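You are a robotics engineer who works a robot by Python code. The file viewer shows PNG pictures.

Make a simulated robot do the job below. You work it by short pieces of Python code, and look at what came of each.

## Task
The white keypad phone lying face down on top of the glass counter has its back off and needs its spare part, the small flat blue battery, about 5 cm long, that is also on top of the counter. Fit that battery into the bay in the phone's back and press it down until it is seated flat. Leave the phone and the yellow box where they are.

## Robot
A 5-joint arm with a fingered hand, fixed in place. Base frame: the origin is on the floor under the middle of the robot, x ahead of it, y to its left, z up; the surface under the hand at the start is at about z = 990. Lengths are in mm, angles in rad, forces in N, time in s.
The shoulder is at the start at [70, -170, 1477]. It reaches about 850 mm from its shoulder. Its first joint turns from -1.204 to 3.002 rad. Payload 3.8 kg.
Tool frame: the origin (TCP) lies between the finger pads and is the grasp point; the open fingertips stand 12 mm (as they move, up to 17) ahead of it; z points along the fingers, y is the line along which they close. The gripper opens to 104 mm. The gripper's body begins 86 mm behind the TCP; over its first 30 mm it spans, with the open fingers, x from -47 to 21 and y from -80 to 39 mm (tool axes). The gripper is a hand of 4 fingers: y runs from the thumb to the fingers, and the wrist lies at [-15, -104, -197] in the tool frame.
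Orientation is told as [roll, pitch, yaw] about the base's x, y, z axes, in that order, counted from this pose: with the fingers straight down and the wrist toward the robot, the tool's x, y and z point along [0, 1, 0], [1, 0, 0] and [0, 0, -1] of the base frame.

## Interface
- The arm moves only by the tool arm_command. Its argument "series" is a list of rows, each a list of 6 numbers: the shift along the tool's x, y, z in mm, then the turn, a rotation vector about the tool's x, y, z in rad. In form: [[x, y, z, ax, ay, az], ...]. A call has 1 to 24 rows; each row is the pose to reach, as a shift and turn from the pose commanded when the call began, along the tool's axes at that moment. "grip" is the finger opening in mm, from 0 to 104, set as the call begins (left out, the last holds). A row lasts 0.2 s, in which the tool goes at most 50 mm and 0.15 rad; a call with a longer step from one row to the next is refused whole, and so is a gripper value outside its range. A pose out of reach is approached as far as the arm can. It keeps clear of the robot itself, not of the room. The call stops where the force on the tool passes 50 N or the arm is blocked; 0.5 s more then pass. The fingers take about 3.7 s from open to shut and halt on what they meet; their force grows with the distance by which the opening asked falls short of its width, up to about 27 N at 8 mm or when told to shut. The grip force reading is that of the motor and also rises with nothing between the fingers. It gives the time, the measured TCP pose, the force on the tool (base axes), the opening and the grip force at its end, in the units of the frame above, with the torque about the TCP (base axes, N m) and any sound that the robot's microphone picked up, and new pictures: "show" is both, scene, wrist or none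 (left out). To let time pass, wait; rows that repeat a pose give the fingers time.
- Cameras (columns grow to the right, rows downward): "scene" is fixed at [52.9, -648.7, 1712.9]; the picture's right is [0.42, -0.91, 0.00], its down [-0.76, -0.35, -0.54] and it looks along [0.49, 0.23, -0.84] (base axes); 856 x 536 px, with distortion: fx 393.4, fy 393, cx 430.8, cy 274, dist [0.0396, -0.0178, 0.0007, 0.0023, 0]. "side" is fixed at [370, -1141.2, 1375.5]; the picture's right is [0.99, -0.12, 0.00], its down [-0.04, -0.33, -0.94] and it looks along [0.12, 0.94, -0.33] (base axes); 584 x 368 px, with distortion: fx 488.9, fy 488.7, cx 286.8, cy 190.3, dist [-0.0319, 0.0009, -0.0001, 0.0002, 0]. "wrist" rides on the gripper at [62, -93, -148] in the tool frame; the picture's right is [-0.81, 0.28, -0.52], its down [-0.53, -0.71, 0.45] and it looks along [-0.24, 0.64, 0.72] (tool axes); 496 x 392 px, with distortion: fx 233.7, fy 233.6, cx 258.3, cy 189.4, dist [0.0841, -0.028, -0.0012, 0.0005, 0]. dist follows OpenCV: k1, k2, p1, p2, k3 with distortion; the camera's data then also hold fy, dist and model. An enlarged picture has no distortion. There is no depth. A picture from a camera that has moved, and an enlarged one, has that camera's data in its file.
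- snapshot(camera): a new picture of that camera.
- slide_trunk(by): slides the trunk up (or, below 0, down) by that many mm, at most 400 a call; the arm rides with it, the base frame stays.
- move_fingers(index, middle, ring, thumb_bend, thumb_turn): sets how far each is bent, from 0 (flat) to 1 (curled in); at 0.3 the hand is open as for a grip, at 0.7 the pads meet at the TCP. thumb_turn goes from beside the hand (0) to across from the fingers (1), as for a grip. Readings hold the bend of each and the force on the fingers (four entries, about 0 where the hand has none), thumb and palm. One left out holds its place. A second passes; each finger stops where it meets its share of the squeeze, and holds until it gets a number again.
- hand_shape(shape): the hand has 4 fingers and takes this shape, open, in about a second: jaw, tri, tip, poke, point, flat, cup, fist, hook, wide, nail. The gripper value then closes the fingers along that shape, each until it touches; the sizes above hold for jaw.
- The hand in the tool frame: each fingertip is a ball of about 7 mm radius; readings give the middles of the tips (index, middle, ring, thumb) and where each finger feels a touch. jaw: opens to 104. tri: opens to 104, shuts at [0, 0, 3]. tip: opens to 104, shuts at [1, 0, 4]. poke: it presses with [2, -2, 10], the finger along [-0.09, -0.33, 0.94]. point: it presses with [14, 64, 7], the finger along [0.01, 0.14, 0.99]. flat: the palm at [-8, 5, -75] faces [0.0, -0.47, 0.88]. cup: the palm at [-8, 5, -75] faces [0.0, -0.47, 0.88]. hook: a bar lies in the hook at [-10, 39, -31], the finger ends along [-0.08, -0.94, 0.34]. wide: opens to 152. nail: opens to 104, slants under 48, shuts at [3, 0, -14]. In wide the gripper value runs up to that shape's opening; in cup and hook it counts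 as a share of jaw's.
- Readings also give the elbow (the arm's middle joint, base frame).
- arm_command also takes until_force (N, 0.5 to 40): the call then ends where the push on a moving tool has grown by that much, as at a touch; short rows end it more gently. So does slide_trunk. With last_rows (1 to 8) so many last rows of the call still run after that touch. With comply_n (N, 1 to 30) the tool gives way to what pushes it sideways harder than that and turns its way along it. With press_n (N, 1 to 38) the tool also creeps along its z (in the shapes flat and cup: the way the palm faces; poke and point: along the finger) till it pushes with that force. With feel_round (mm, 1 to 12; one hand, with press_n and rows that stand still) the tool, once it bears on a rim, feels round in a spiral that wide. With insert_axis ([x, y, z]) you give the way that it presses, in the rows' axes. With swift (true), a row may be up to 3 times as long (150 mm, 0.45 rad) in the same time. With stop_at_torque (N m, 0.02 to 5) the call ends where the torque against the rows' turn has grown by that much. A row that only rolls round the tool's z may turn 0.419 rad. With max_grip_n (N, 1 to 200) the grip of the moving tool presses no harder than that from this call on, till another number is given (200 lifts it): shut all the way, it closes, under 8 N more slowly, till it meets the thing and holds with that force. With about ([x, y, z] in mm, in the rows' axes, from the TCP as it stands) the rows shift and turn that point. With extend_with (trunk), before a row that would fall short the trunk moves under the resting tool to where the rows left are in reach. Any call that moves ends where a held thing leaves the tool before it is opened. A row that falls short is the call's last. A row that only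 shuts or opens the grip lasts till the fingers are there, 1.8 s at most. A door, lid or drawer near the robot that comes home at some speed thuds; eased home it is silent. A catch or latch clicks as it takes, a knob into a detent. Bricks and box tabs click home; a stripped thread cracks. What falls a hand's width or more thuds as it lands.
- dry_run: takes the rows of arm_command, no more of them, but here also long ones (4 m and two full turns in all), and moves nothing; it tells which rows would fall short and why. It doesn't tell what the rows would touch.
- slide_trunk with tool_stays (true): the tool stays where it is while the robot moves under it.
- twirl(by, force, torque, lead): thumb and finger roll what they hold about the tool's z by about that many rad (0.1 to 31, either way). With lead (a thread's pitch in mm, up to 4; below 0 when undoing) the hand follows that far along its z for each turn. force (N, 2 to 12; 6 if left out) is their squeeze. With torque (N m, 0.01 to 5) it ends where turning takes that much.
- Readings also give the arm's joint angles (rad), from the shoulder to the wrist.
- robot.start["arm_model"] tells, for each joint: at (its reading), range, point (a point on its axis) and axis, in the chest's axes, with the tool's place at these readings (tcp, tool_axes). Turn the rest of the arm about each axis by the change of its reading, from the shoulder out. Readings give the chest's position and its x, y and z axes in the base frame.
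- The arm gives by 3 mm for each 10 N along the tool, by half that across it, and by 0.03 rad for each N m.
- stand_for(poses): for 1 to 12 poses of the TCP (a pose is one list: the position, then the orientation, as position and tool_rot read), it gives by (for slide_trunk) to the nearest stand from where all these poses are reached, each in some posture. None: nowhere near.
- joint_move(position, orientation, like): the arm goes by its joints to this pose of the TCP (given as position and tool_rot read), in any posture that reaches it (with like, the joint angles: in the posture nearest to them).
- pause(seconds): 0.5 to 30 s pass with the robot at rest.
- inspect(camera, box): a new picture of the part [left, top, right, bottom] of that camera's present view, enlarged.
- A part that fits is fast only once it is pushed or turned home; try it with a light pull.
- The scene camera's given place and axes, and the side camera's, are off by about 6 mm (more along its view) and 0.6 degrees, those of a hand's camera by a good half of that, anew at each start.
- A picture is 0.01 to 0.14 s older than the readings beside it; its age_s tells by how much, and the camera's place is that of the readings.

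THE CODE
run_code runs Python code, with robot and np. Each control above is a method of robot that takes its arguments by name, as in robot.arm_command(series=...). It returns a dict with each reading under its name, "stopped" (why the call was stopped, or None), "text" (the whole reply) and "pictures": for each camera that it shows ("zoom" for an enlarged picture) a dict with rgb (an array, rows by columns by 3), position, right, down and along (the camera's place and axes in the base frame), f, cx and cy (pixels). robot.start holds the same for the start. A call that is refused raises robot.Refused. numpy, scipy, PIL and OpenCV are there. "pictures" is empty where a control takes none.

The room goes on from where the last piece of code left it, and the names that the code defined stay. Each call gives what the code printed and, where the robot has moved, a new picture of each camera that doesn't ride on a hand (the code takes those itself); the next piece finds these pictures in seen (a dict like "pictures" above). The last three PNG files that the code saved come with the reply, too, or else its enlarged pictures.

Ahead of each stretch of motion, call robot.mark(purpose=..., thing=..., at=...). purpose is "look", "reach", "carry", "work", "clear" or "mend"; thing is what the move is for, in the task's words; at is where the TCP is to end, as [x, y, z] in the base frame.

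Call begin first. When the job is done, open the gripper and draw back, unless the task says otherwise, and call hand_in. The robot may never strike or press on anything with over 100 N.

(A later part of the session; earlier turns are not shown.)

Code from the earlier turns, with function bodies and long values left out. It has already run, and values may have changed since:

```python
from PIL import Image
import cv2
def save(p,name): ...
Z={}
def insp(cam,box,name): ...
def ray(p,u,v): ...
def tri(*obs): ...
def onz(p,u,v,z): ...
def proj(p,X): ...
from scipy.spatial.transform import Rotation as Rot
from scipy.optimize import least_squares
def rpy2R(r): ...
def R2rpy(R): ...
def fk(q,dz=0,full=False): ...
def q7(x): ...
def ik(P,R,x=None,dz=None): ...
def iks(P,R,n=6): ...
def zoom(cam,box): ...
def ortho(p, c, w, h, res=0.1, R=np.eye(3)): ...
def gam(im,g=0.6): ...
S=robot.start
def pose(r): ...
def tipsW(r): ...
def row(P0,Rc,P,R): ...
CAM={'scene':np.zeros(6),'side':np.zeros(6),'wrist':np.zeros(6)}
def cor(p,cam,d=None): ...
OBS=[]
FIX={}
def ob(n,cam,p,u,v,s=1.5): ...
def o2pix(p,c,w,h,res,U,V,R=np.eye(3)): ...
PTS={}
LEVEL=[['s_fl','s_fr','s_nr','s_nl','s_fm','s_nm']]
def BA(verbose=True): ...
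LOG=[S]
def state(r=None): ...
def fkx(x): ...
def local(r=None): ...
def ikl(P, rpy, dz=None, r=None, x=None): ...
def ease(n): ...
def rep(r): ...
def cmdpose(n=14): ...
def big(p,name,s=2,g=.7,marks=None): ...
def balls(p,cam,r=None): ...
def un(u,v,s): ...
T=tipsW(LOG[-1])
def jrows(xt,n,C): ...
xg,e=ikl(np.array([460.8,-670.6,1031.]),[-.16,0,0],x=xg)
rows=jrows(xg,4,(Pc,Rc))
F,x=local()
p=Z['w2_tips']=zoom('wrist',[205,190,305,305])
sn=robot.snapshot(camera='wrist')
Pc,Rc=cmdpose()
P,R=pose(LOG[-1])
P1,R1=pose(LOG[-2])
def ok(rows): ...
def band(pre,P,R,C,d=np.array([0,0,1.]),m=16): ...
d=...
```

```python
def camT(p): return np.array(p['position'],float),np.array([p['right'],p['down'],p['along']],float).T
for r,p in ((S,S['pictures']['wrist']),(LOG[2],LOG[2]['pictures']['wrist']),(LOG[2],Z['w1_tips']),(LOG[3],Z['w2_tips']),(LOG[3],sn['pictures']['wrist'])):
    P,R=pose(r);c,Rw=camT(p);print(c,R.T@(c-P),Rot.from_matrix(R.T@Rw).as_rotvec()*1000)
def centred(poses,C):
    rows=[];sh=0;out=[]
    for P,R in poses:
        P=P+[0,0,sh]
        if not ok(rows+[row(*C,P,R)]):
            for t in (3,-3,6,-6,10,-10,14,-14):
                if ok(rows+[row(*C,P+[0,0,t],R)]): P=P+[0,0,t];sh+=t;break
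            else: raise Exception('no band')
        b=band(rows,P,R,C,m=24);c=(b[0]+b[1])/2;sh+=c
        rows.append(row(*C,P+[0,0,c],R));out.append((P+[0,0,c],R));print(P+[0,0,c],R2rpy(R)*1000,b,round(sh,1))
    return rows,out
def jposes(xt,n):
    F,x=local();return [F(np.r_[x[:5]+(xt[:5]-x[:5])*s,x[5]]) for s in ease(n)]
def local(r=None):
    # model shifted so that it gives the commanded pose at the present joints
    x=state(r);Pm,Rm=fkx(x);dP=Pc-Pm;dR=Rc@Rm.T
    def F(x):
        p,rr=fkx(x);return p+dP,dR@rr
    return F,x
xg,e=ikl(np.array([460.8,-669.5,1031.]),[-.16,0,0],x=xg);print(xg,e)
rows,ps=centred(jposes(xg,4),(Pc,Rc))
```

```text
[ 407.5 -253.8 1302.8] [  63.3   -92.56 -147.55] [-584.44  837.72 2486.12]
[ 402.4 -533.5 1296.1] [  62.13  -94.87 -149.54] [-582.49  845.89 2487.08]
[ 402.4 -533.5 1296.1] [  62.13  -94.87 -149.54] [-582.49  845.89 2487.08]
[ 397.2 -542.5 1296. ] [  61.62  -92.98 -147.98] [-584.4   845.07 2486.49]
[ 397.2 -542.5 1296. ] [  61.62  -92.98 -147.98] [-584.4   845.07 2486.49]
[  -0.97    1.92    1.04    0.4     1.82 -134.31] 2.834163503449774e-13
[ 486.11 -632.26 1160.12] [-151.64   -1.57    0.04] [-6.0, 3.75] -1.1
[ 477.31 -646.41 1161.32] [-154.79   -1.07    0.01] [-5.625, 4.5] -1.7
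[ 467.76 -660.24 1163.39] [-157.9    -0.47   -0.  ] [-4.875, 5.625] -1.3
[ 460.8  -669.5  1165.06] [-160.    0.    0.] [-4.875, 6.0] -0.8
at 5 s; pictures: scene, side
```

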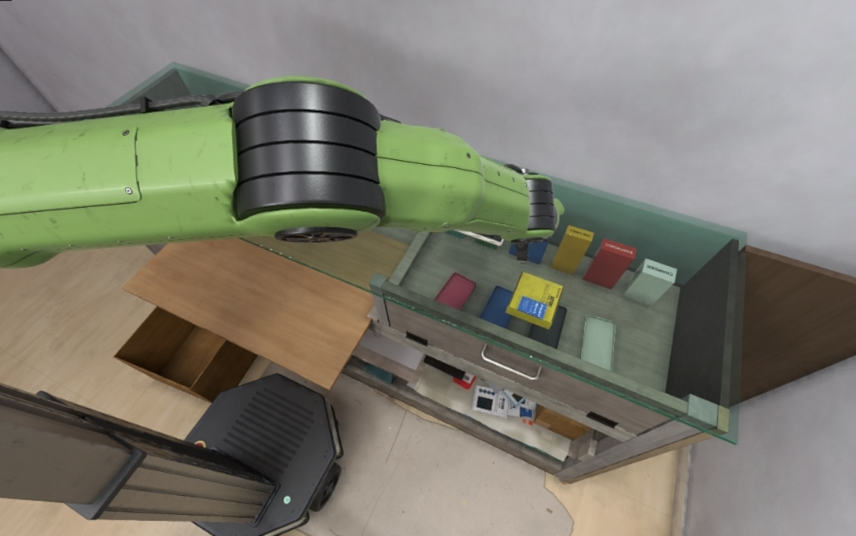

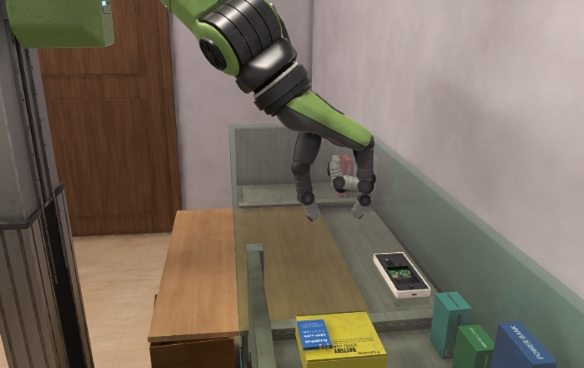

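```python
MR=Rot.from_rotvec(np.array([-583.8,842.9,2486.5])/1000).as_matrix();MT=np.array([62.2,-93.2,-148.2])
def campose(p=None):
    p=robot.snapshot(camera='wrist')['pictures']['wrist'] if p is None else p
    c,Rw=camT(p);u,_,vt=np.linalg.svd(Rw@MR.T);R=u@vt;return c-R@MT,R
robot.mark(purpose='reach',thing='the small flat blue battery',at=[461,-671,1031])
r=rep(robot.arm_command(series=rows))
if np.linalg.norm(np.array(r['position'][:2])-[460.8,-670.6])<6:
    r=rep(robot.slide_trunk(by=-117.))
Pw,Rw=campose();print('cam pose',Pw,R2rpy(Rw)*1000)
def balls(p,cam):
    T=Pw+np.array(LOG[-1]['fingertips'])@Rw.T;q=cor(p,cam);o=[]
    for X,rad in ((T[0],6.8),(T[3],7.8)):
        o.append([*proj(q,X)[0],rad*q['f']/((X-q['position'])@q['along'])])
    return o
p=Z['sd_tips2']=zoom('side',[275,285,365,355]);big(p,'a',marks=balls(p,'side'))
p=Z['w2_tips']=zoom('wrist',[205,190,305,305]);big(p,'b',s=2.5,marks=balls(p,'wrist'))
save(robot.snapshot(camera='wrist')['pictures']['wrist'],'c.png')
```

```text
{'stopped': None, 'clock': 6.1, 'position': [462.3, -671.1, 1165.5], 'tool_rot': [-0.158, -0.002, 0.003], 'wrist_force': [-0.4, -0.6, -0.8], 'moment': [-0.01, -0.01, 0.02], 'gripper_width': 43.2, 'grasp_force': 0.0, 'finger forces': [0.1, 0.1, 0.1, 0.1, 0.0, 0.0], 'fingertips': [[1.4, 27.8, 3.6], [-8.3, -4.1, -46.9], [-24.6, -7.0, -54.5], [-0.7, -29.3, 3.1]], 'joint angles': [-0.969, 1.925, 0.0, 1.042, 0.0, 0.393, 1.829], 'chest position': [-5.6, -10.3, 1477.8]}
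EXTRA {"joints allow a turn about the tool's z of": [0.0, 0.0]}
{'stopped': None, 'clock': 8.0, 'position': [462.1, -668.7, 1047.8], 'tool_rot': [-0.158, -0.002, 0.003], 'wrist_force': [0.8, 0.5, 0.6], 'moment': [0.0, 0.02, -0.03], 'gripper_width': 43.2, 'grasp_force': 0.0, 'finger forces': [0.0, 0.0, 0.0, 0.0, 0.0, 0.0], 'fingertips': [[1.4, 27.8, 3.6], [-8.3, -4.1, -46.9], [-24.6, -7.0, -54.5], [-0.7, -29.3, 3.1]], 'joint angles': [-0.969, 1.925, 0.0, 1.038, 0.0, 0.394, 1.827], 'chest position': [-5.8, -9.0, 1361.5]}
cam pose [ 462.79 -669.7  1048.9 ] [-155.45   -0.86    3.2 ]
at 8 s; pictures: scene, side, a.png, b.png, c.png
```

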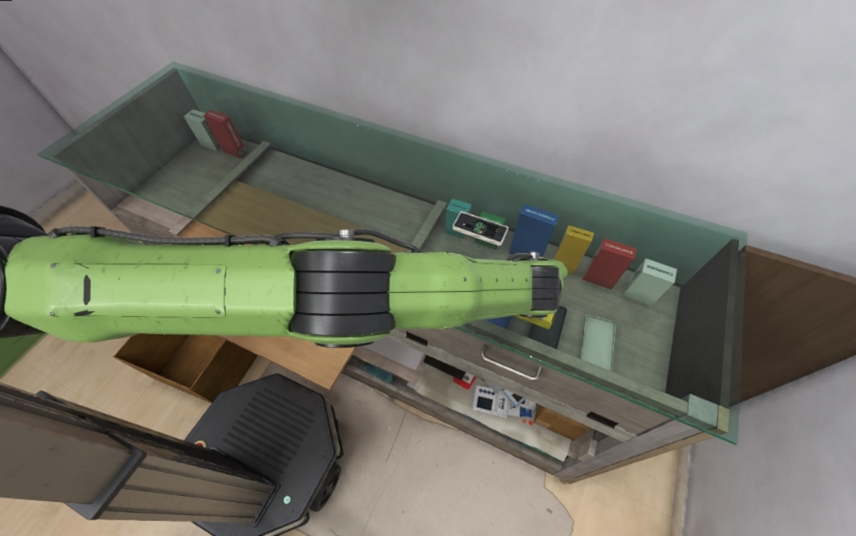

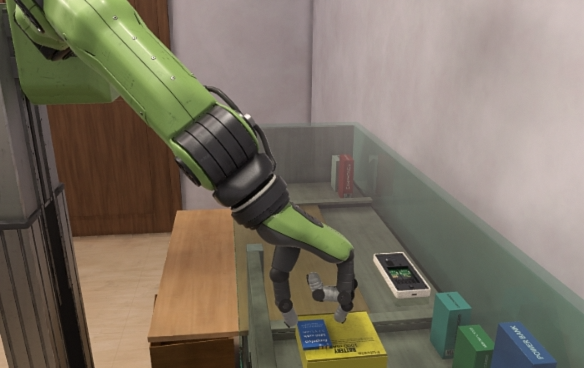

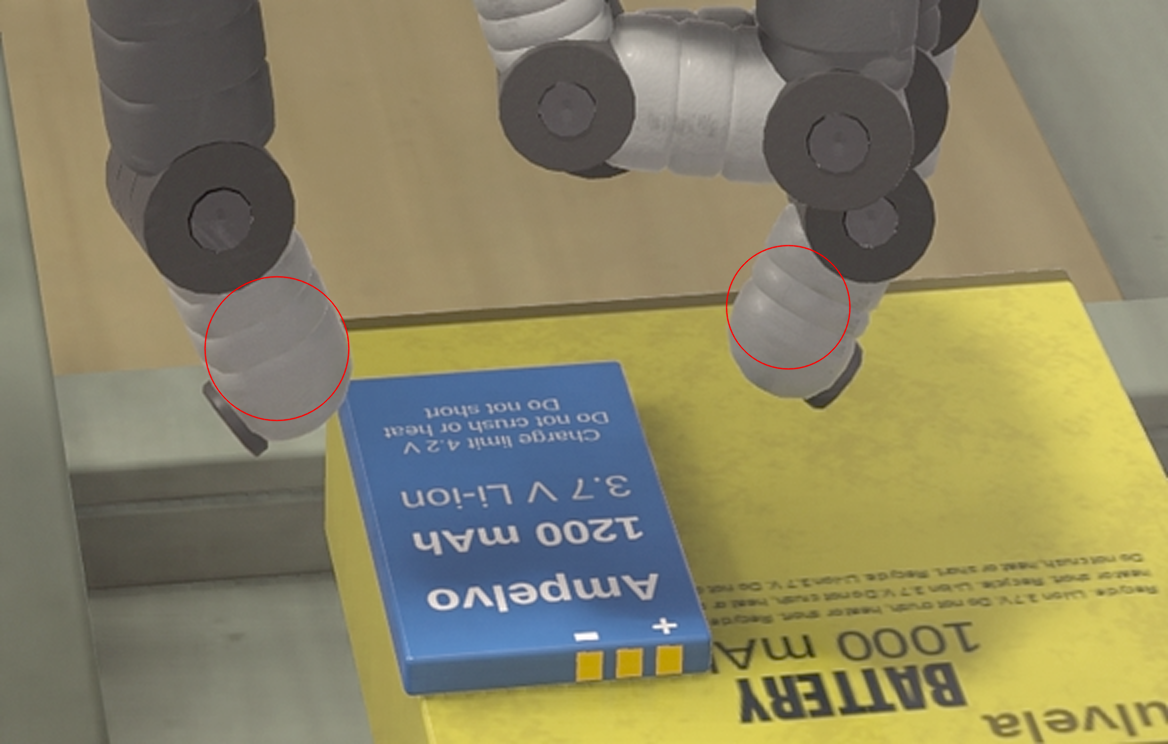

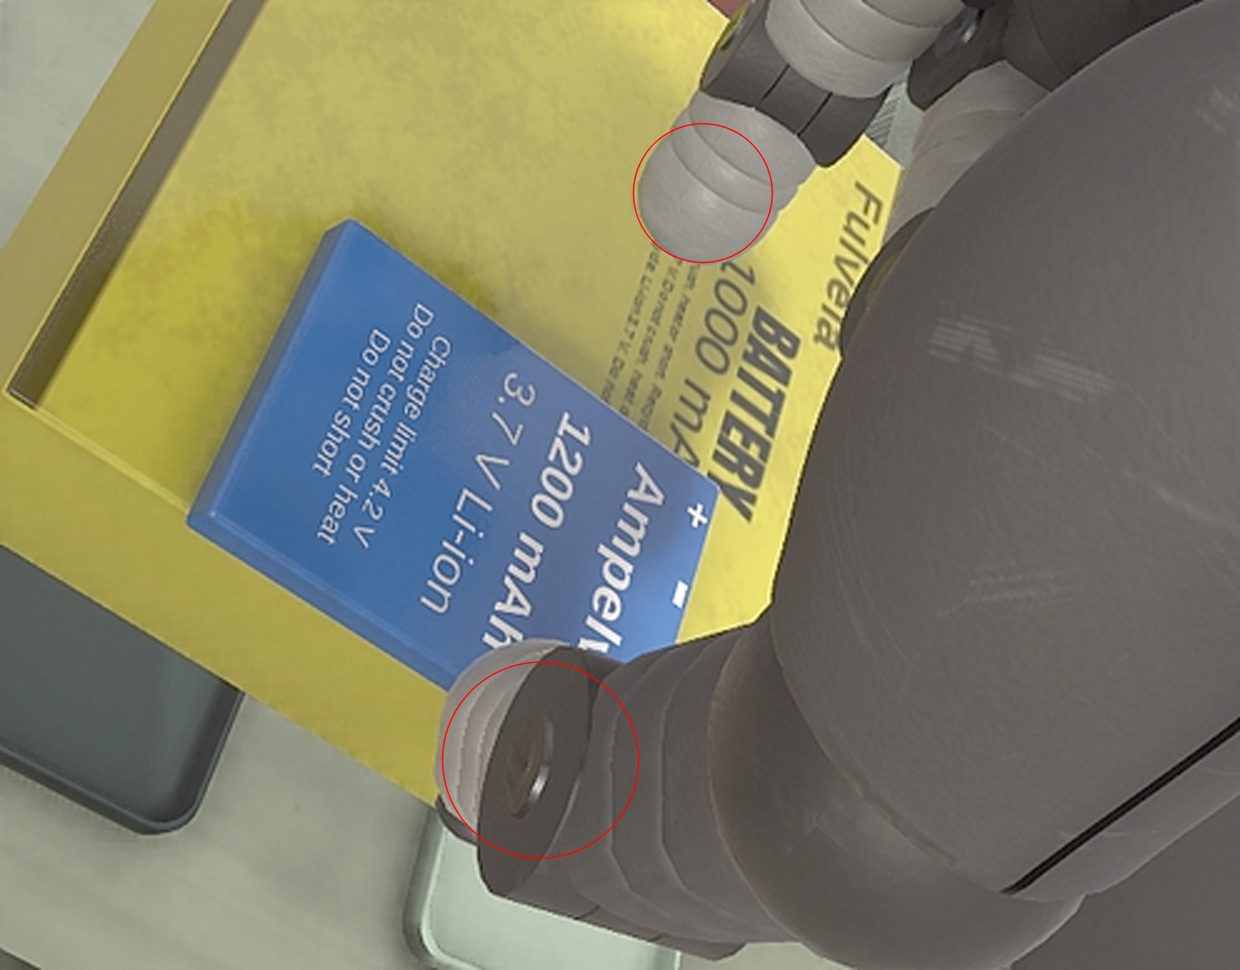

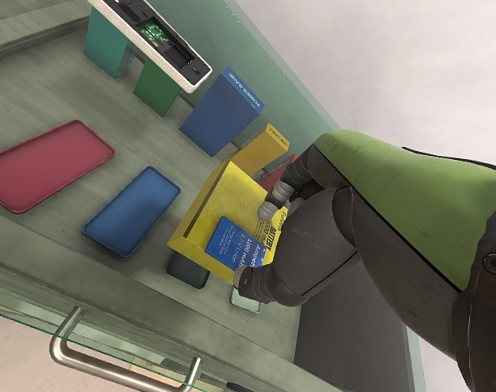

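```python
p=Z['w2_phone']=zoom('wrist',[105,0,215,95]);big(p,'a',s=2.5)
print(Z['w2_tips']['position'],Z['w2_phone']['position'])
c=[460.2,-671.1,1023.9]
ims=[ortho(cor(Z[k],cam),c,70,50,.08) for k,cam in (('sc_batt','scene'),('sd_batt','side'),('w1_batt','wrist'),('w2_tips','wrist'))]
Image.fromarray(np.vstack([np.hstack(ims[:2]),np.hstack(ims[2:])])).save('b.png')
```

```text
[ 369.2 -585.6 1185.6] [ 369.2 -585.6 1185.6]
at 8 s; pictures: a.png, b.png
```

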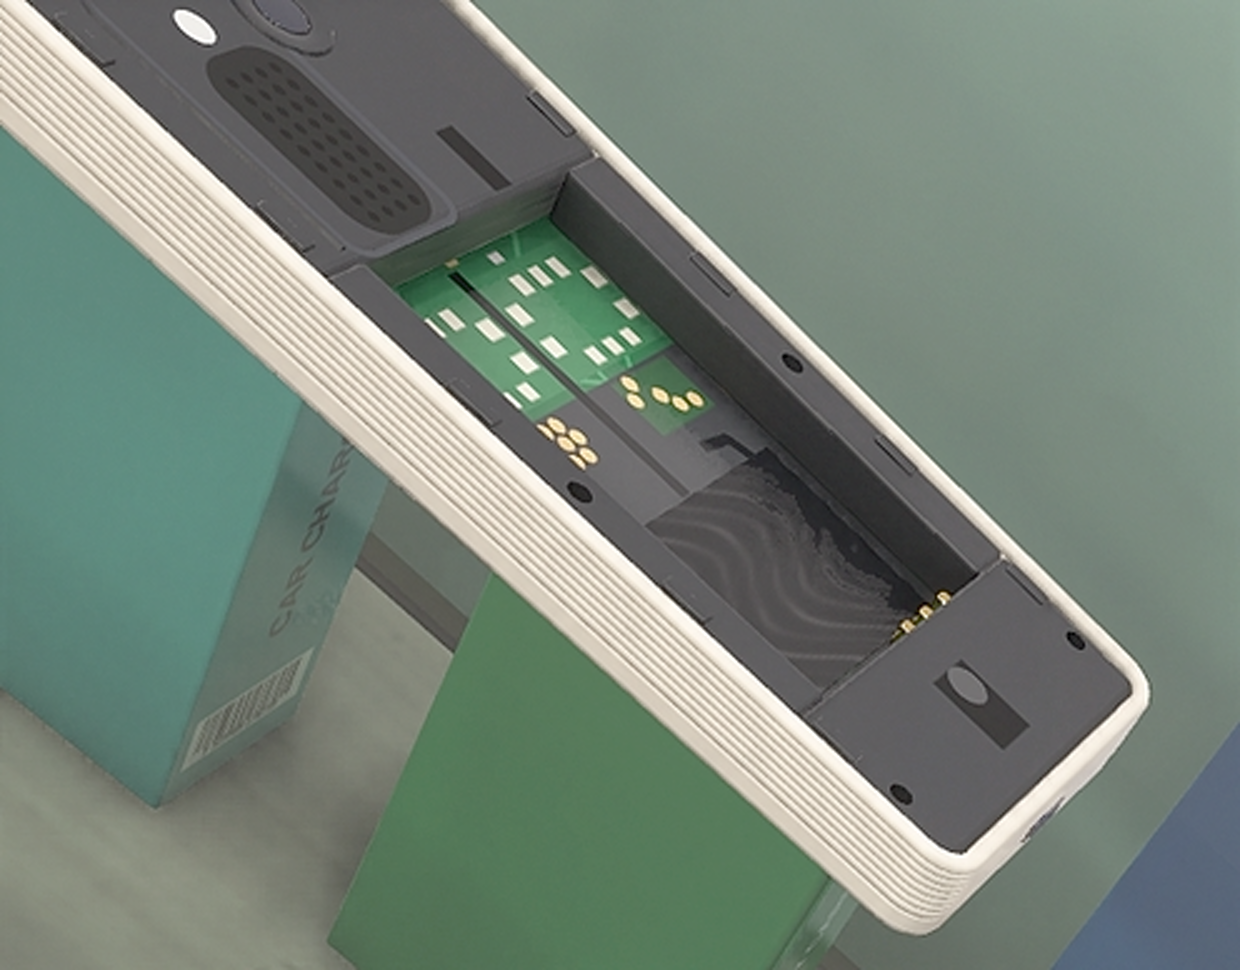

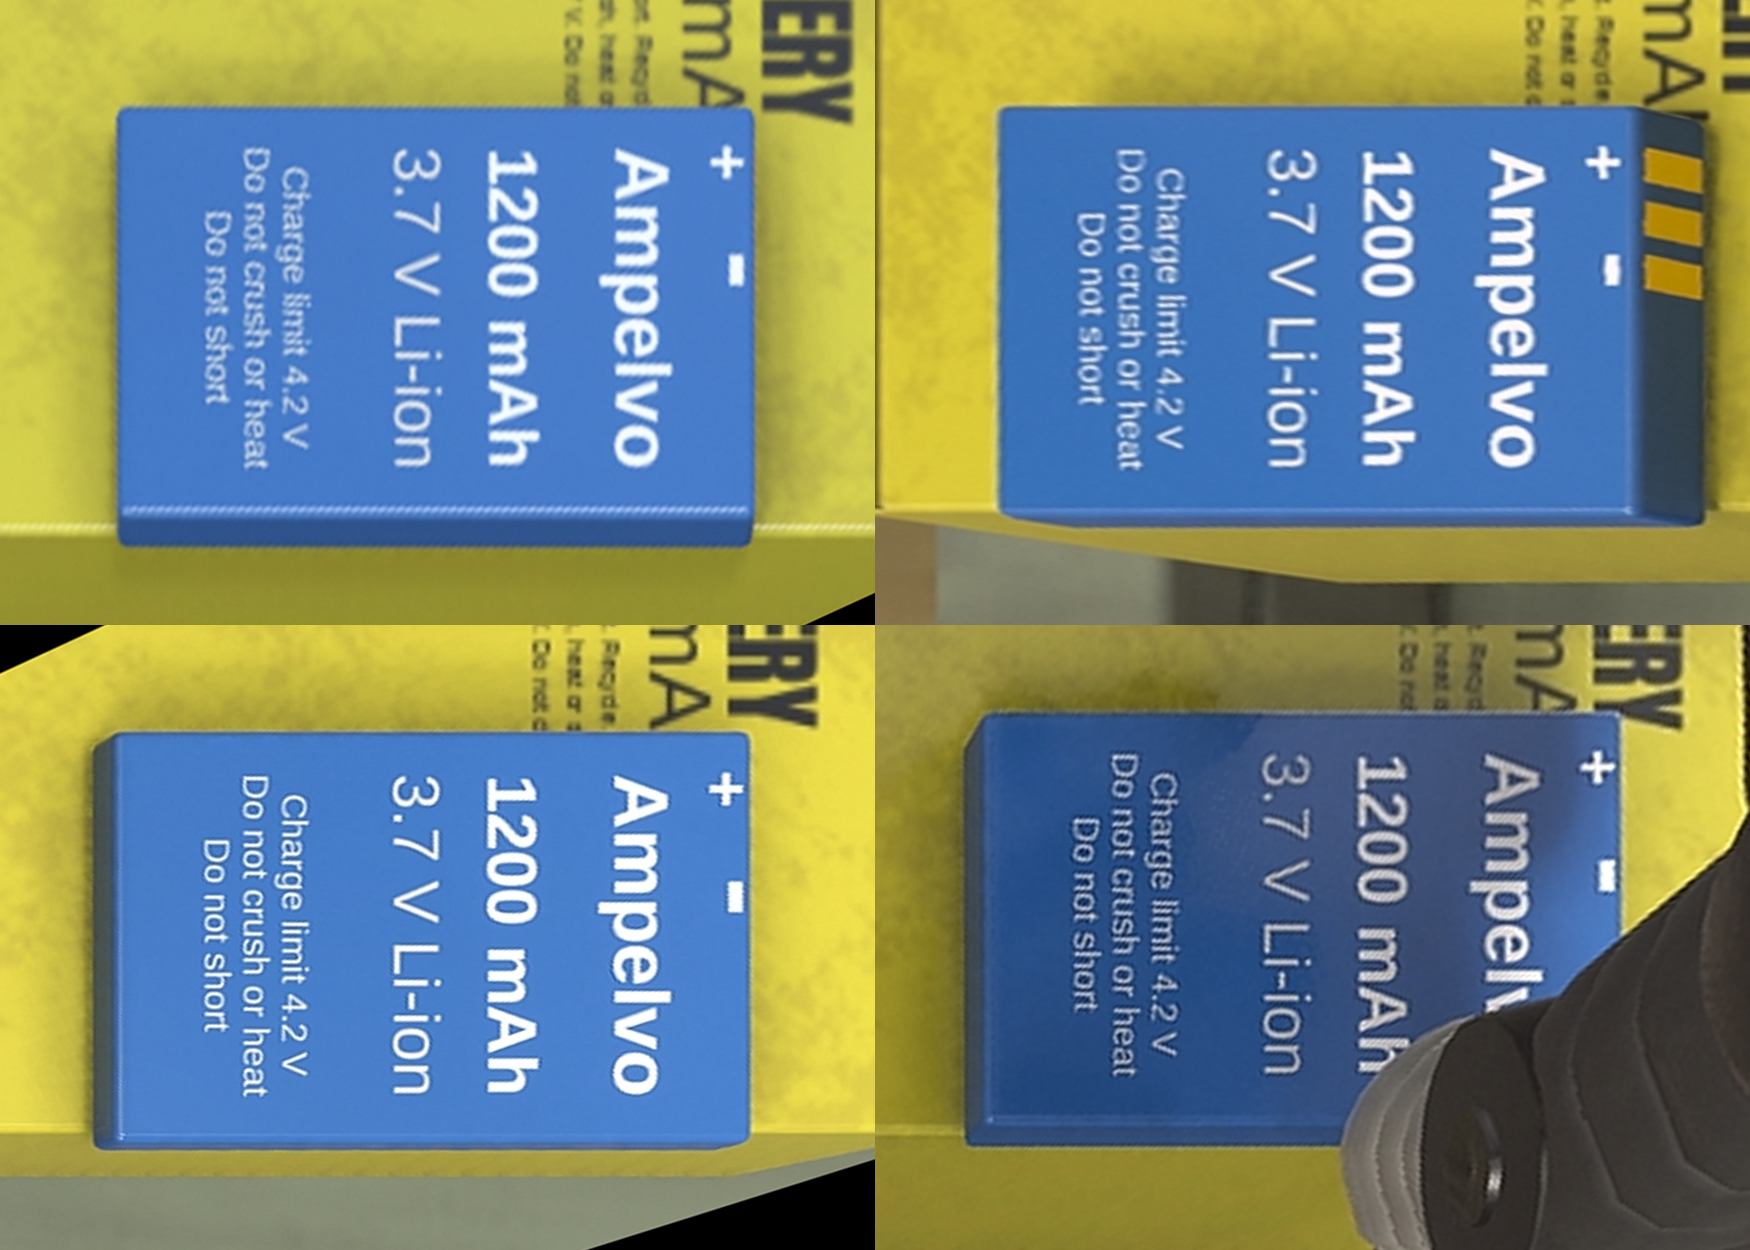

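```python
def gray(im):
    g=np.asarray(im)[...,0].astype(np.float32);return cv2.GaussianBlur(g,(0,0),1.5)-cv2.GaussianBlur(g,(0,0),14)
def match(A,B,u,v,h=35,sr=40,g=gray):
    a=g(A);b=g(B);t=a[v-h:v+h+1,u-h:u+h+1]
    u0,v0=max(u-h-sr,0),max(v-h-sr,0)
    m=cv2.matchTemplate(b[v0:v+h+sr+1,u0:u+h+sr+1],t,cv2.TM_CCOEFF_NORMED)
    j,i=np.unravel_index(m.argmax(),m.shape)
    if not(0<i<m.shape[1]-1 and 0<j<m.shape[0]-1): return u,v,0
    di=.5*(m[j,i-1]-m[j,i+1])/(m[j,i-1]-2*m[j,i]+m[j,i+1]);dj=.5*(m[j-1,i]-m[j+1,i])/(m[j-1,i]-2*m[j,i]+m[j+1,i])
    return u0+h+i+di,v0+h+j+dj,m[j,i]
BT=ims[2].copy();BF=[(270,185),(270,430),(415,185),(415,430),(510,185),(510,330),(640,185),(640,320),(640,435)]
views=(('sc_batt','scene'),('sd_batt','side'),('w1_batt','wrist'),('w2_tips','wrist'))
for n,(u,v) in enumerate(BF):
    for im,(k,cam) in zip(ims,views):
        U,V,sc=match(BT,im,u,v)
        if sc>.8: ob('bf%d'%n,cam,Z[k],*o2pix(cor(Z[k],cam),c,70,50,.08,U,V),.4)
        else: print('skip',n,k,sc)
for n,a in dict(s_fm=(793,363),s_nm=(580,492),s_fr=(1076,641),s_nr=(901,794),dot1=(696,398),pad1=(517,314)).items(): ob(n,'wrist',Z['w2_phone'],*un(*a,2.5),.7)
ob('b_plus','wrist',Z['w2_tips'],*un(697,516,2.5),.7);ob('b_minus','wrist',Z['w2_tips'],*un(680,594,2.5),.7)
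ob('ix2','wrist',Z['w2_tips'],*un(707,194,2.5),1);ob('th2','wrist',Z['w2_tips'],*un(535,737,2.5),3)
ob('ix2','side',Z['sd_tips2'],*un(791,336,2),1);ob('th2','side',Z['sd_tips2'],*un(280,369,2),1)
for tag,r,p in (('0',S,S['pictures']['wrist']),('1',LOG[2],Z['w1_tips']),('2',LOG[-1],Z['w2_tips'])):
    P,R=campose(p);P=(P+pose(r)[0])/2;T=P+np.array(r['fingertips'])@R.T
    FIX['th'+tag]=(T[3],1.);FIX['ix'+tag]=(T[0],1.)
VIEW={}
def vkey(p): return tuple(np.round(p['position'],1))
def cor2(p,cam,d=None,dv=None):
    q=cor(p,cam,d)
    if cam=='wrist': q=cor(q,cam,VIEW.get(vkey(p),np.zeros(6)) if dv is None else dv)
    return q
LEVEL.append(['bf%d'%n for n in range(9)]+['b_plus','b_minus','b_o'])
def BA(show=None):
    names=sorted({o[0] for o in OBS});vk=sorted({vkey(o[2]) for o in OBS if o[1]=='wrist'})
    for n in names:
        if n not in PTS: PTS[n]=FIX[n][0] if n in FIX else tri(*[(cor2(o[2],o[1]),o[3],o[4]) for o in OBS if o[0]==n])[0]
    cams=['scene','side','wrist'];N=18+6*len(vk)
    x=np.r_[np.concatenate([CAM[c] for c in cams]),np.concatenate([VIEW.get(k,np.zeros(6)) for k in vk]),np.concatenate([PTS[n] for n in names])]
    sg=np.r_[4,4,7,.007,.007,.007];sv=np.r_[.8,.8,.8,.003,.003,.003];keys=[vkey(o[2]) for o in OBS]
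    def f(x):
        C={c:x[6*i:6*i+6] for i,c in enumerate(cams)};V={k:x[18+6*i:24+6*i] for i,k in enumerate(vk)};X={n:x[N+3*i:N+3+3*i] for i,n in enumerate(names)}
        cache={};r=[]
        for (n,c,p,u,v,s),k in zip(OBS,keys):
            if k not in cache: cache[k]=camT(cor2(p,c,C[c],V.get(k)))
            o,R=cache[k];y=R.T@(X[n]-o);r.append(np.array([p['cx']+p['f']*y[0]/y[2]-u,p['cy']+p['f']*y[1]/y[2]-v])/s)
        r+=[C['scene']/sg,C['side']/sg,C['wrist']/(sg*.6)]+[V[k]/sv for k in vk]
        r+=[(X[n]-FIX[n][0])/FIX[n][1] for n in FIX if n in X]
        for L in LEVEL:
            z=np.array([X[n][2] for n in L]);r.append((z-z.mean())/.05)
        return np.concatenate(r)
    s=least_squares(f,x,x_scale=np.r_[np.tile(sg,3),np.tile(sv,len(vk)),np.ones(len(x)-N)],loss='soft_l1',max_nfev=30)
    for i,c in enumerate(cams): CAM[c]=s.x[6*i:6*i+6];print(c,CAM[c][:3],np.degrees(CAM[c][3:]))
    for i,k in enumerate(vk): VIEW[k]=s.x[18+6*i:24+6*i];print(np.array(k),VIEW[k][:3],VIEW[k][3:]*1000)
    sd=np.sqrt(np.diag(np.linalg.pinv(s.jac.T@s.jac)))
    for i,n in enumerate(names):
        PTS[n]=s.x[N+3*i:N+3+3*i]
        if show is None or n in show: print(n,PTS[n],sd[N+3*i:N+3+3*i],PTS[n]-FIX[n][0] if n in FIX else '')
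    res=s.fun[:2*len(OBS)].reshape(-1,2)
    print('rms',np.sqrt((res**2).mean()),[(o[0],o[1],r.round(1)) for o,r in zip(OBS,res) if np.abs(r).max()>2])
BA()
```

```text
skip 8 w2_tips 0
scene [-3.35  2.89 -2.12] [-0.26 -0.42  0.17]
side [0.25 4.91 1.6 ] [-0.26 -0.08 -0.14]
wrist [-1.39 -2.95  6.2 ] [ 0.1  -0.04 -0.14]
[ 369.2 -585.6 1185.6] [-0.19  0.26 -0.07] [-0.    0.31 -0.26]
[ 402.4 -533.5 1296.1] [ 0.05 -0.56  0.2 ] [ 0.83 -0.71 -0.85]
b_minus [ 463.09 -693.72 1025.53] [0.58 0.75 0.61] 
b_o [ 448.64 -685.77 1025.53] [0.59 0.74 0.61] 
b_plus [ 471.62 -693.   1025.53] [0.58 0.75 0.61] 
bf0 [ 469.96 -656.73 1025.53] [0.55 0.68 0.6 ] 
bf1 [ 450.48 -656.73 1025.54] [0.55 0.68 0.6 ] 
bf2 [ 469.97 -668.27 1025.53] [0.55 0.7  0.6 ] 
bf3 [ 450.48 -668.27 1025.53] [0.56 0.7  0.6 ] 
bf4 [ 469.97 -675.83 1025.53] [0.56 0.72 0.61] 
bf5 [ 458.44 -675.83 1025.53] [0.56 0.72 0.61] 
bf6 [ 469.97 -686.17 1025.52] [0.57 0.73 0.61] 
bf7 [ 459.24 -686.17 1025.52] [0.57 0.73 0.61] 
bf8 [ 450.09 -686.17 1025.52] [0.57 0.73 0.61] 
dot1 [ 638.96 -506.68  995.7 ] [0.89 0.81 0.83] 
ix1 [ 525.76 -615.86 1154.86] [0.57 0.67 0.61] [-0.44  0.53  0.66]
ix2 [ 489.96 -669.87 1044.55] [0.56 0.74 0.59] [-0.28 -1.59 -0.05]
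mid0 [ 559.69 -327.69 1151.35] [1.22 1.15 1.26] [ 0.18 -0.5  -0.11]
pad1 [ 628.25 -491.96  995.62] [0.88 0.82 0.83] 
pad2 [ 616.48 -498.55  995.67] [0.84 0.79 0.82] 
ring0 [ 560.2  -344.53 1155.24] [1.   1.1  0.97] [ 0.2  -0.33 -0.08]
s_fl [ 646.65 -446.   1002.56] [1.   0.94 0.78] 
s_fm [ 646.42 -511.41 1002.57] [0.9  0.81 0.78] 
s_fr [ 646.7  -549.88 1002.56] [0.89 0.78 0.78] 
s_nl [ 604.41 -445.82 1002.56] [0.88 0.89 0.78] 
s_nm [ 604.55 -511.45 1002.56] [0.78 0.75 0.78] 
s_nr [ 604.22 -549.9  1002.56] [0.76 0.72 0.78] 
th0 [ 441.51 -316.69 1152.72] [0.81 0.86 0.81] [ 0.13  0.01 -0.18]
th1 [ 465.99 -616.14 1155.56] [0.54 0.77 0.6 ] [-0.01  0.45  0.28]
th2 [ 433.44 -670.46 1045.24] [0.57 0.73 0.63] [ 0.29 -0.   -0.13]
rms 0.2815824516909004 []
at 8 s; pictures: none, as the robot has not moved
```

```python
cb=[490,-690,1021]
vs=(('sc_box','scene'),('sd_box','side'),('w2_tips','wrist'))
ib=[ortho(cor2(Z[k],cam),cb,40,40,.08) for k,cam in vs]
for u,v in ((320,330),(230,370)):
    o=[]
    for im,(k,cam) in zip(ib,vs):
        U,V,sc=match(ib[2],im,u,v);q=cor2(Z[k],cam);o.append((q,*o2pix(q,cb,40,40,.08,U,V)))
    print(*tri(*o))
Pc,Rc=cmdpose();print('cmd',Pc,R2rpy(Rc)*1000)
def lposes(dP,n,drp=(0,0),prof=None):
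    # straight shift with the trunk fixed; roll is left free
    x=state();rp=R2rpy(Rc);out=[];F,_=local()
    for s in (ease(n) if prof is None else prof):
        x,e=ikl(Pc+np.array(dP)*s,rp+np.r_[0,drp]*s,dz=x[5],x=x);assert e<.05
        out.append(F(x))
    return out
rows,ps=centred(lposes([-2.2,.3,-15.5],6,prof=[.25,.5,.72,.86,.95,1]),(Pc,Rc))
```

```text
[ 483.93 -695.91 1020.5 ] [np.float64(0.031574290362791566), np.float64(0.004912609780794757), np.float64(0.027169739014783006)]
[ 480.71 -688.68 1020.51] [np.float64(0.02202342851020127), np.float64(0.00427379256277946), np.float64(0.02627543938151189)]
cmd [ 461.11 -669.65 1047.76] [-158.61   -0.26    0.73]
[ 460.56 -669.58 1044.45] [-173.74   -0.26    0.73] [-5.625, 6.75] 0.6
[ 460.01 -669.5  1040.58] [-189.99   -0.26    0.73] [-6.375, 6.375] 0.6
[ 459.53 -669.44 1037.35] [-205.38   -0.26    0.73] [-5.625, 6.0] 0.8
[ 459.22 -669.4  1034.81] [-215.78   -0.26    0.73] [-5.625, 4.875] 0.4
[ 459.02 -669.37 1034.35] [-222.74   -0.26    0.73] [-3.75, 5.625] 1.3
[ 458.91 -669.35 1033.2 ] [-226.71   -0.26    0.73] [-5.25, 4.5] 0.9
at 8 s; pictures: scene, side
```

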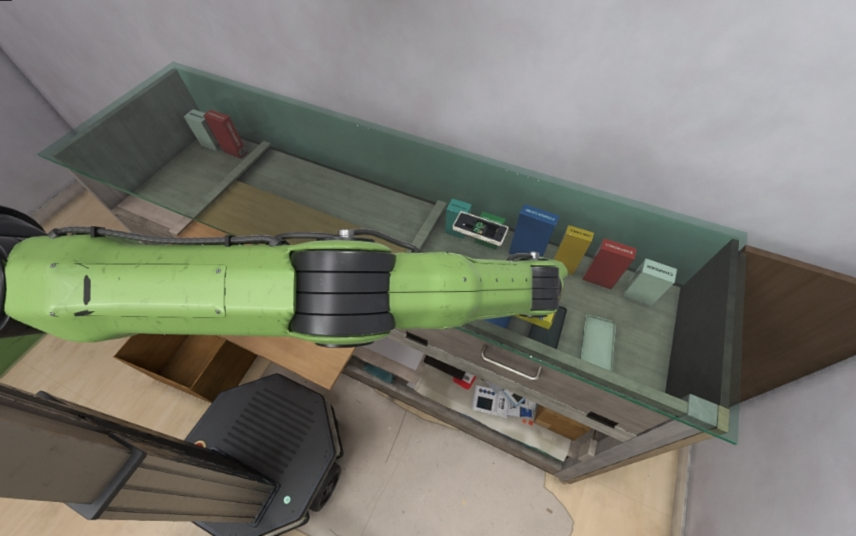

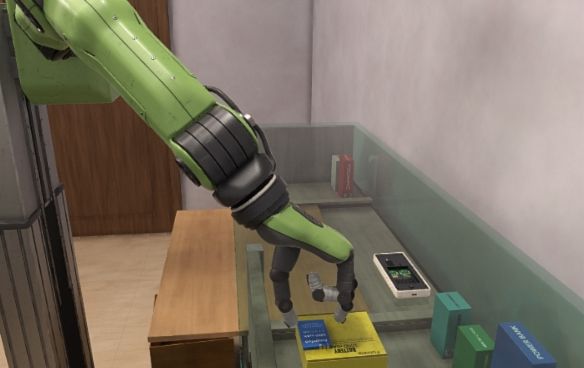

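```python
ps=lposes([-2.2,.3,-2.6],2);rows=[row(Pc,Rc,*p) for p in ps];print(R2rpy(ps[-1][1]),ok(rows))
robot.mark(purpose='reach',thing='the small flat blue battery',at=[460,-670,1031.5])
rep(robot.arm_command(series=rows))
rep(robot.slide_trunk(by=-13.6,until_force=3))
Pw,Rw=campose();print('cam pose',Pw,R2rpy(Rw)*1000)
p=Z['sd_tips3']=zoom('side',[278,298,358,358]);big(p,'a',marks=balls(p,'side'))
p=Z['w3_tips']=zoom('wrist',[205,185,305,300]);big(p,'b',s=2.5,marks=balls(p,'wrist'))
p=Z['w3_phone']=zoom('wrist',[110,0,215,85]);big(p,'c',s=2.5)
```

```text
[-0.16 -0.    0.  ] True
{'stopped': None, 'clock': 8.6, 'position': [459.7, -668.8, 1044.0], 'tool_rot': [-0.158, 0.0, 0.003], 'wrist_force': [-0.1, 0.5, -0.3], 'moment': [-0.04, 0.0, 0.0], 'gripper_width': 43.2, 'grasp_force': 0.0, 'finger forces': [0.0, 0.0, 0.0, 0.0, 0.0, 0.0], 'fingertips': [[1.4, 27.8, 3.6], [-8.3, -4.1, -46.9], [-24.6, -7.0, -54.5], [-0.7, -29.3, 3.1]], 'joint angles': [-0.969, 1.918, 0.0, 1.051, 0.0, 0.382, 1.822], 'chest position': [-5.7, -9.2, 1361.4]}
EXTRA {"joints allow a turn about the tool's z of": [0.0, 0.0]}
{'stopped': 'the force on the tool changed by as much as was asked; the commanded pose is now the measured one', 'clock': 10.2, 'position': [460.6, -668.7, 1032.2], 'tool_rot': [-0.154, -0.003, 0.003], 'wrist_force': [-0.4, 0.5, 2.2], 'moment': [0.02, -0.02, 0.04], 'gripper_width': 42.5, 'grasp_force': 0.1, 'finger forces': [1.7, 0.0, 0.1, 0.0, 0.0, 0.0], 'fingertips': [[0.9, 27.5, 3.8], [-8.3, -4.1, -46.9], [-24.6, -7.0, -54.5], [-0.7, -29.3, 3.1]], 'joint angles': [-0.965, 1.918, 0.0, 1.049, 0.0, 0.389, 1.82], 'chest position': [-5.4, -8.4, 1347.3]}
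EXTRA {'touch': [[2.8, 30.2, 11.5], None, None, None]}
cam pose [ 460.31 -668.32 1033.44] [-153.86   -2.73    2.78]
at 10 s; pictures: scene, side, a.png, b.png, c.png
```

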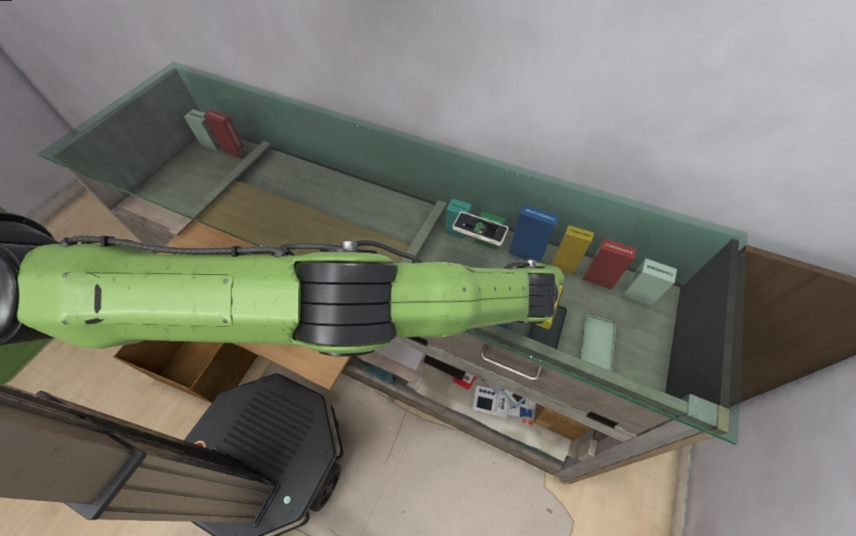

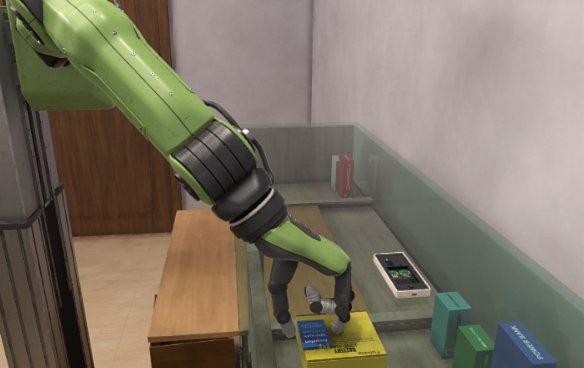

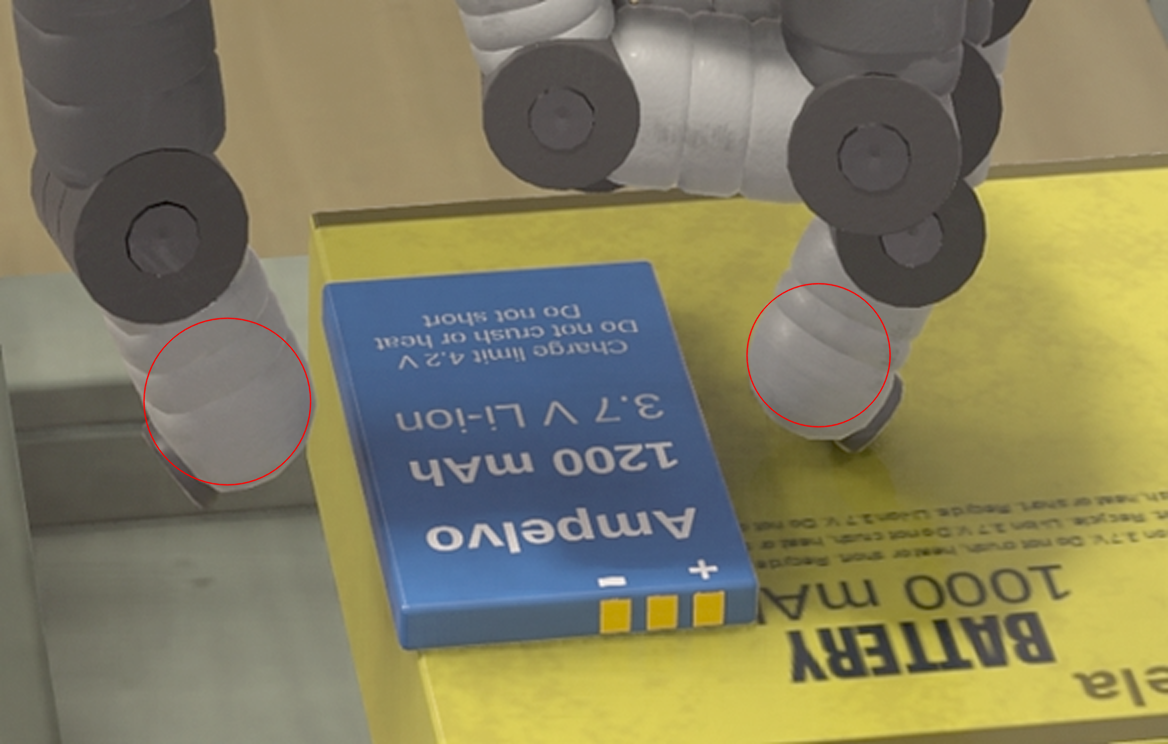

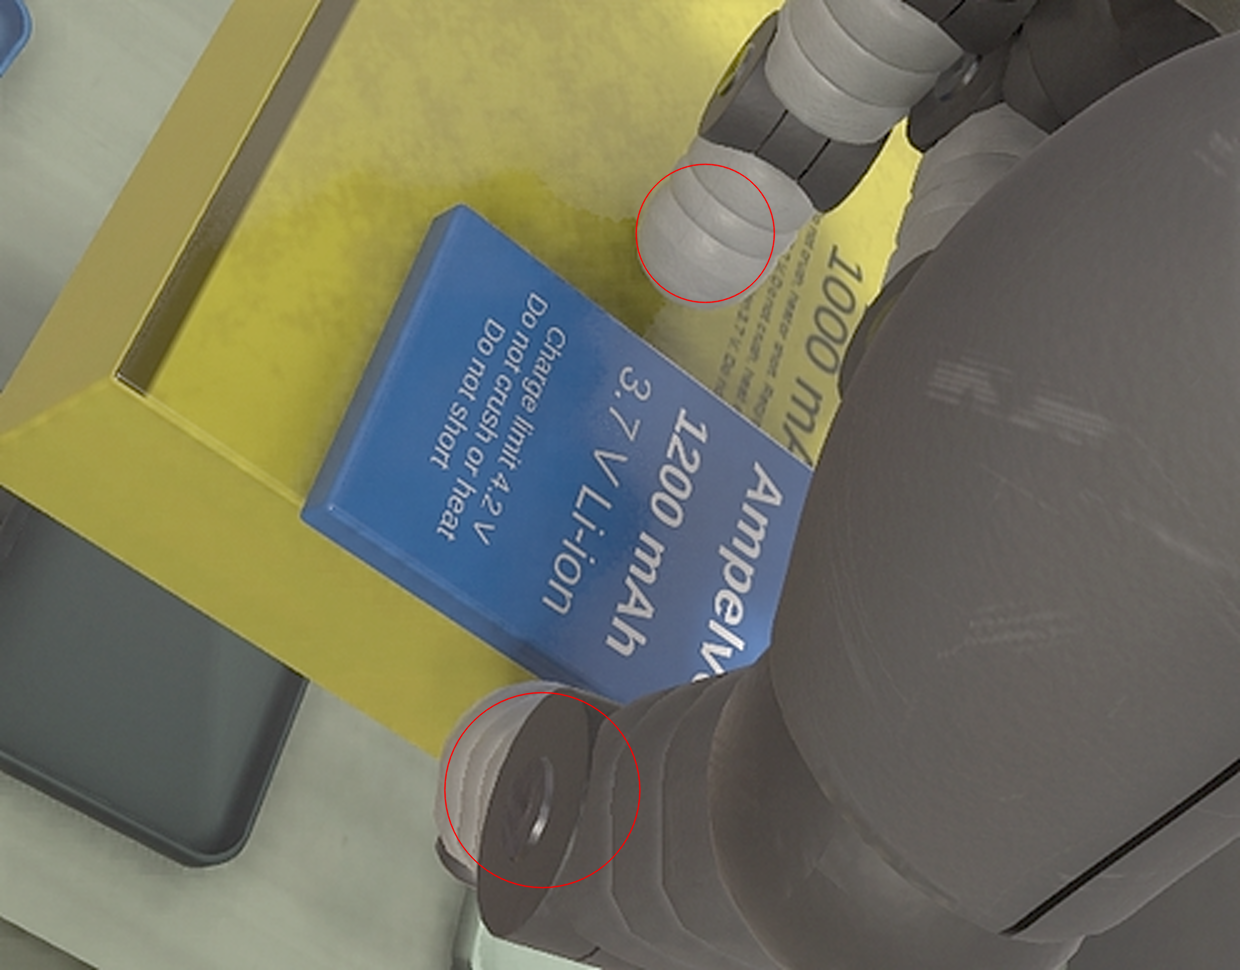

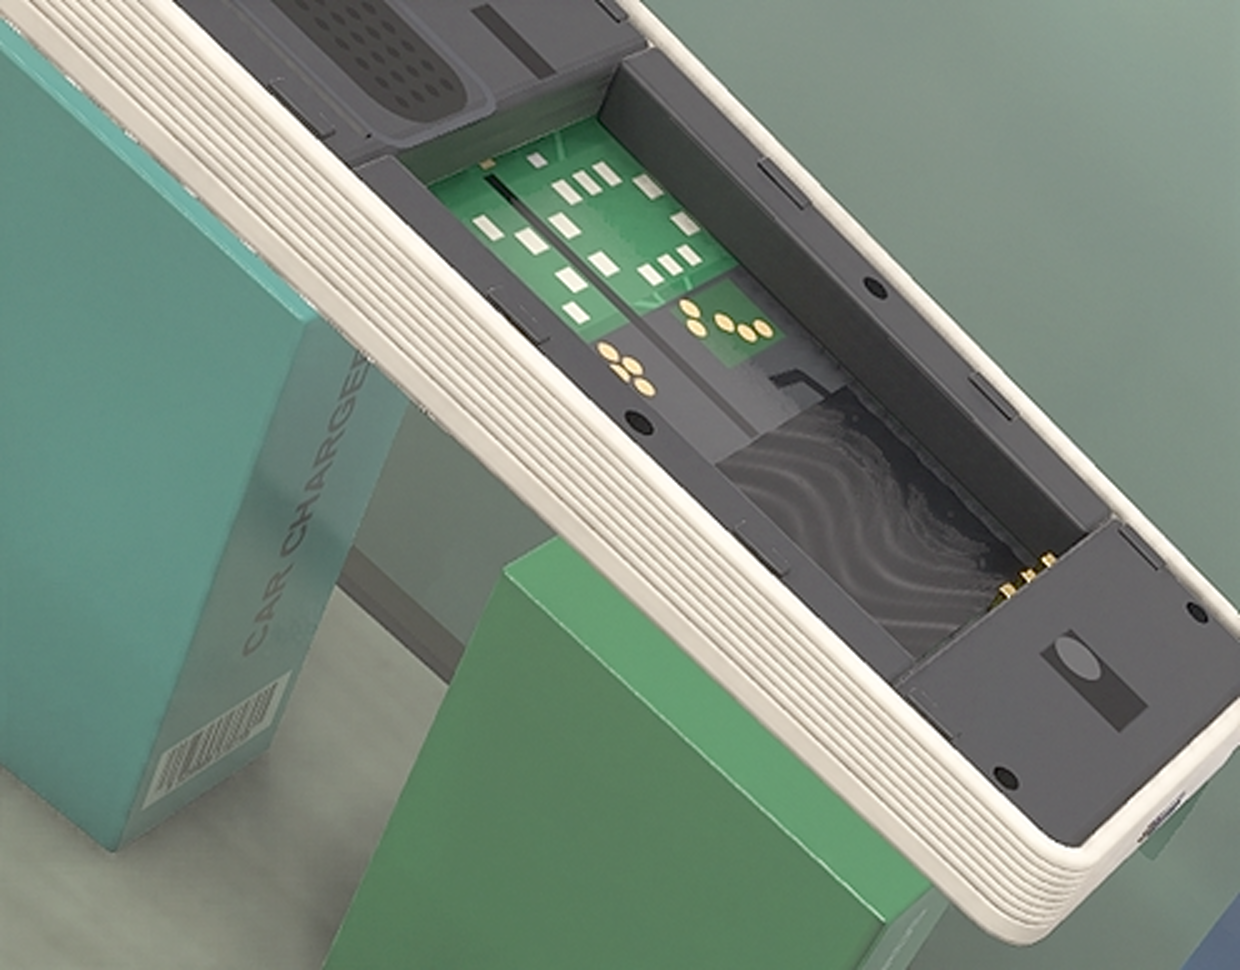

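```python
rep(robot.arm_command(series=[[0]*6],grip=0,max_grip_n=5))
Pw,Rw=campose();print('cam pose',Pw,R2rpy(Rw)*1000)
p=Z['sd_tips4']=zoom('side',[278,298,358,358]);big(p,'a')
p=Z['w4_tips']=zoom('wrist',[205,185,305,300]);big(p,'b',s=2.5)
```

```text
{'stopped': None, 'clock': 11.7, 'position': [461.0, -668.7, 1034.0], 'tool_rot': [-0.158, -0.003, 0.002], 'wrist_force': [0.2, 0.2, 5.9], 'moment': [-0.01, 0.0, -0.02], 'gripper_width': 22.4, 'grasp_force': 5.2, 'finger forces': [3.7, 0.1, 0.0, 0.0, 2.6, 0.0], 'fingertips': [[0.8, 14.6, 4.1], [-8.9, -4.2, -51.7], [-25.1, -6.8, -59.8], [-1.2, -17.9, 1.5]], 'joint angles': [-0.965, 1.92, 0.0, 1.045, 0.0, 0.389, 1.824], 'chest position': [-4.5, -7.9, 1348.2]}
EXTRA {'mean force': [0.73, -0.26, 2.3], 'touch': [[1.3, 13.8, 8.9], None, None, [-0.4, -18.0, 9.8]], "joints allow a turn about the tool's z of": [0.0, 0.0]}
cam pose [ 461.38 -667.22 1034.05] [-157.39   -1.85    1.47]
at 12 s; pictures: scene, side, a.png, b.png
```

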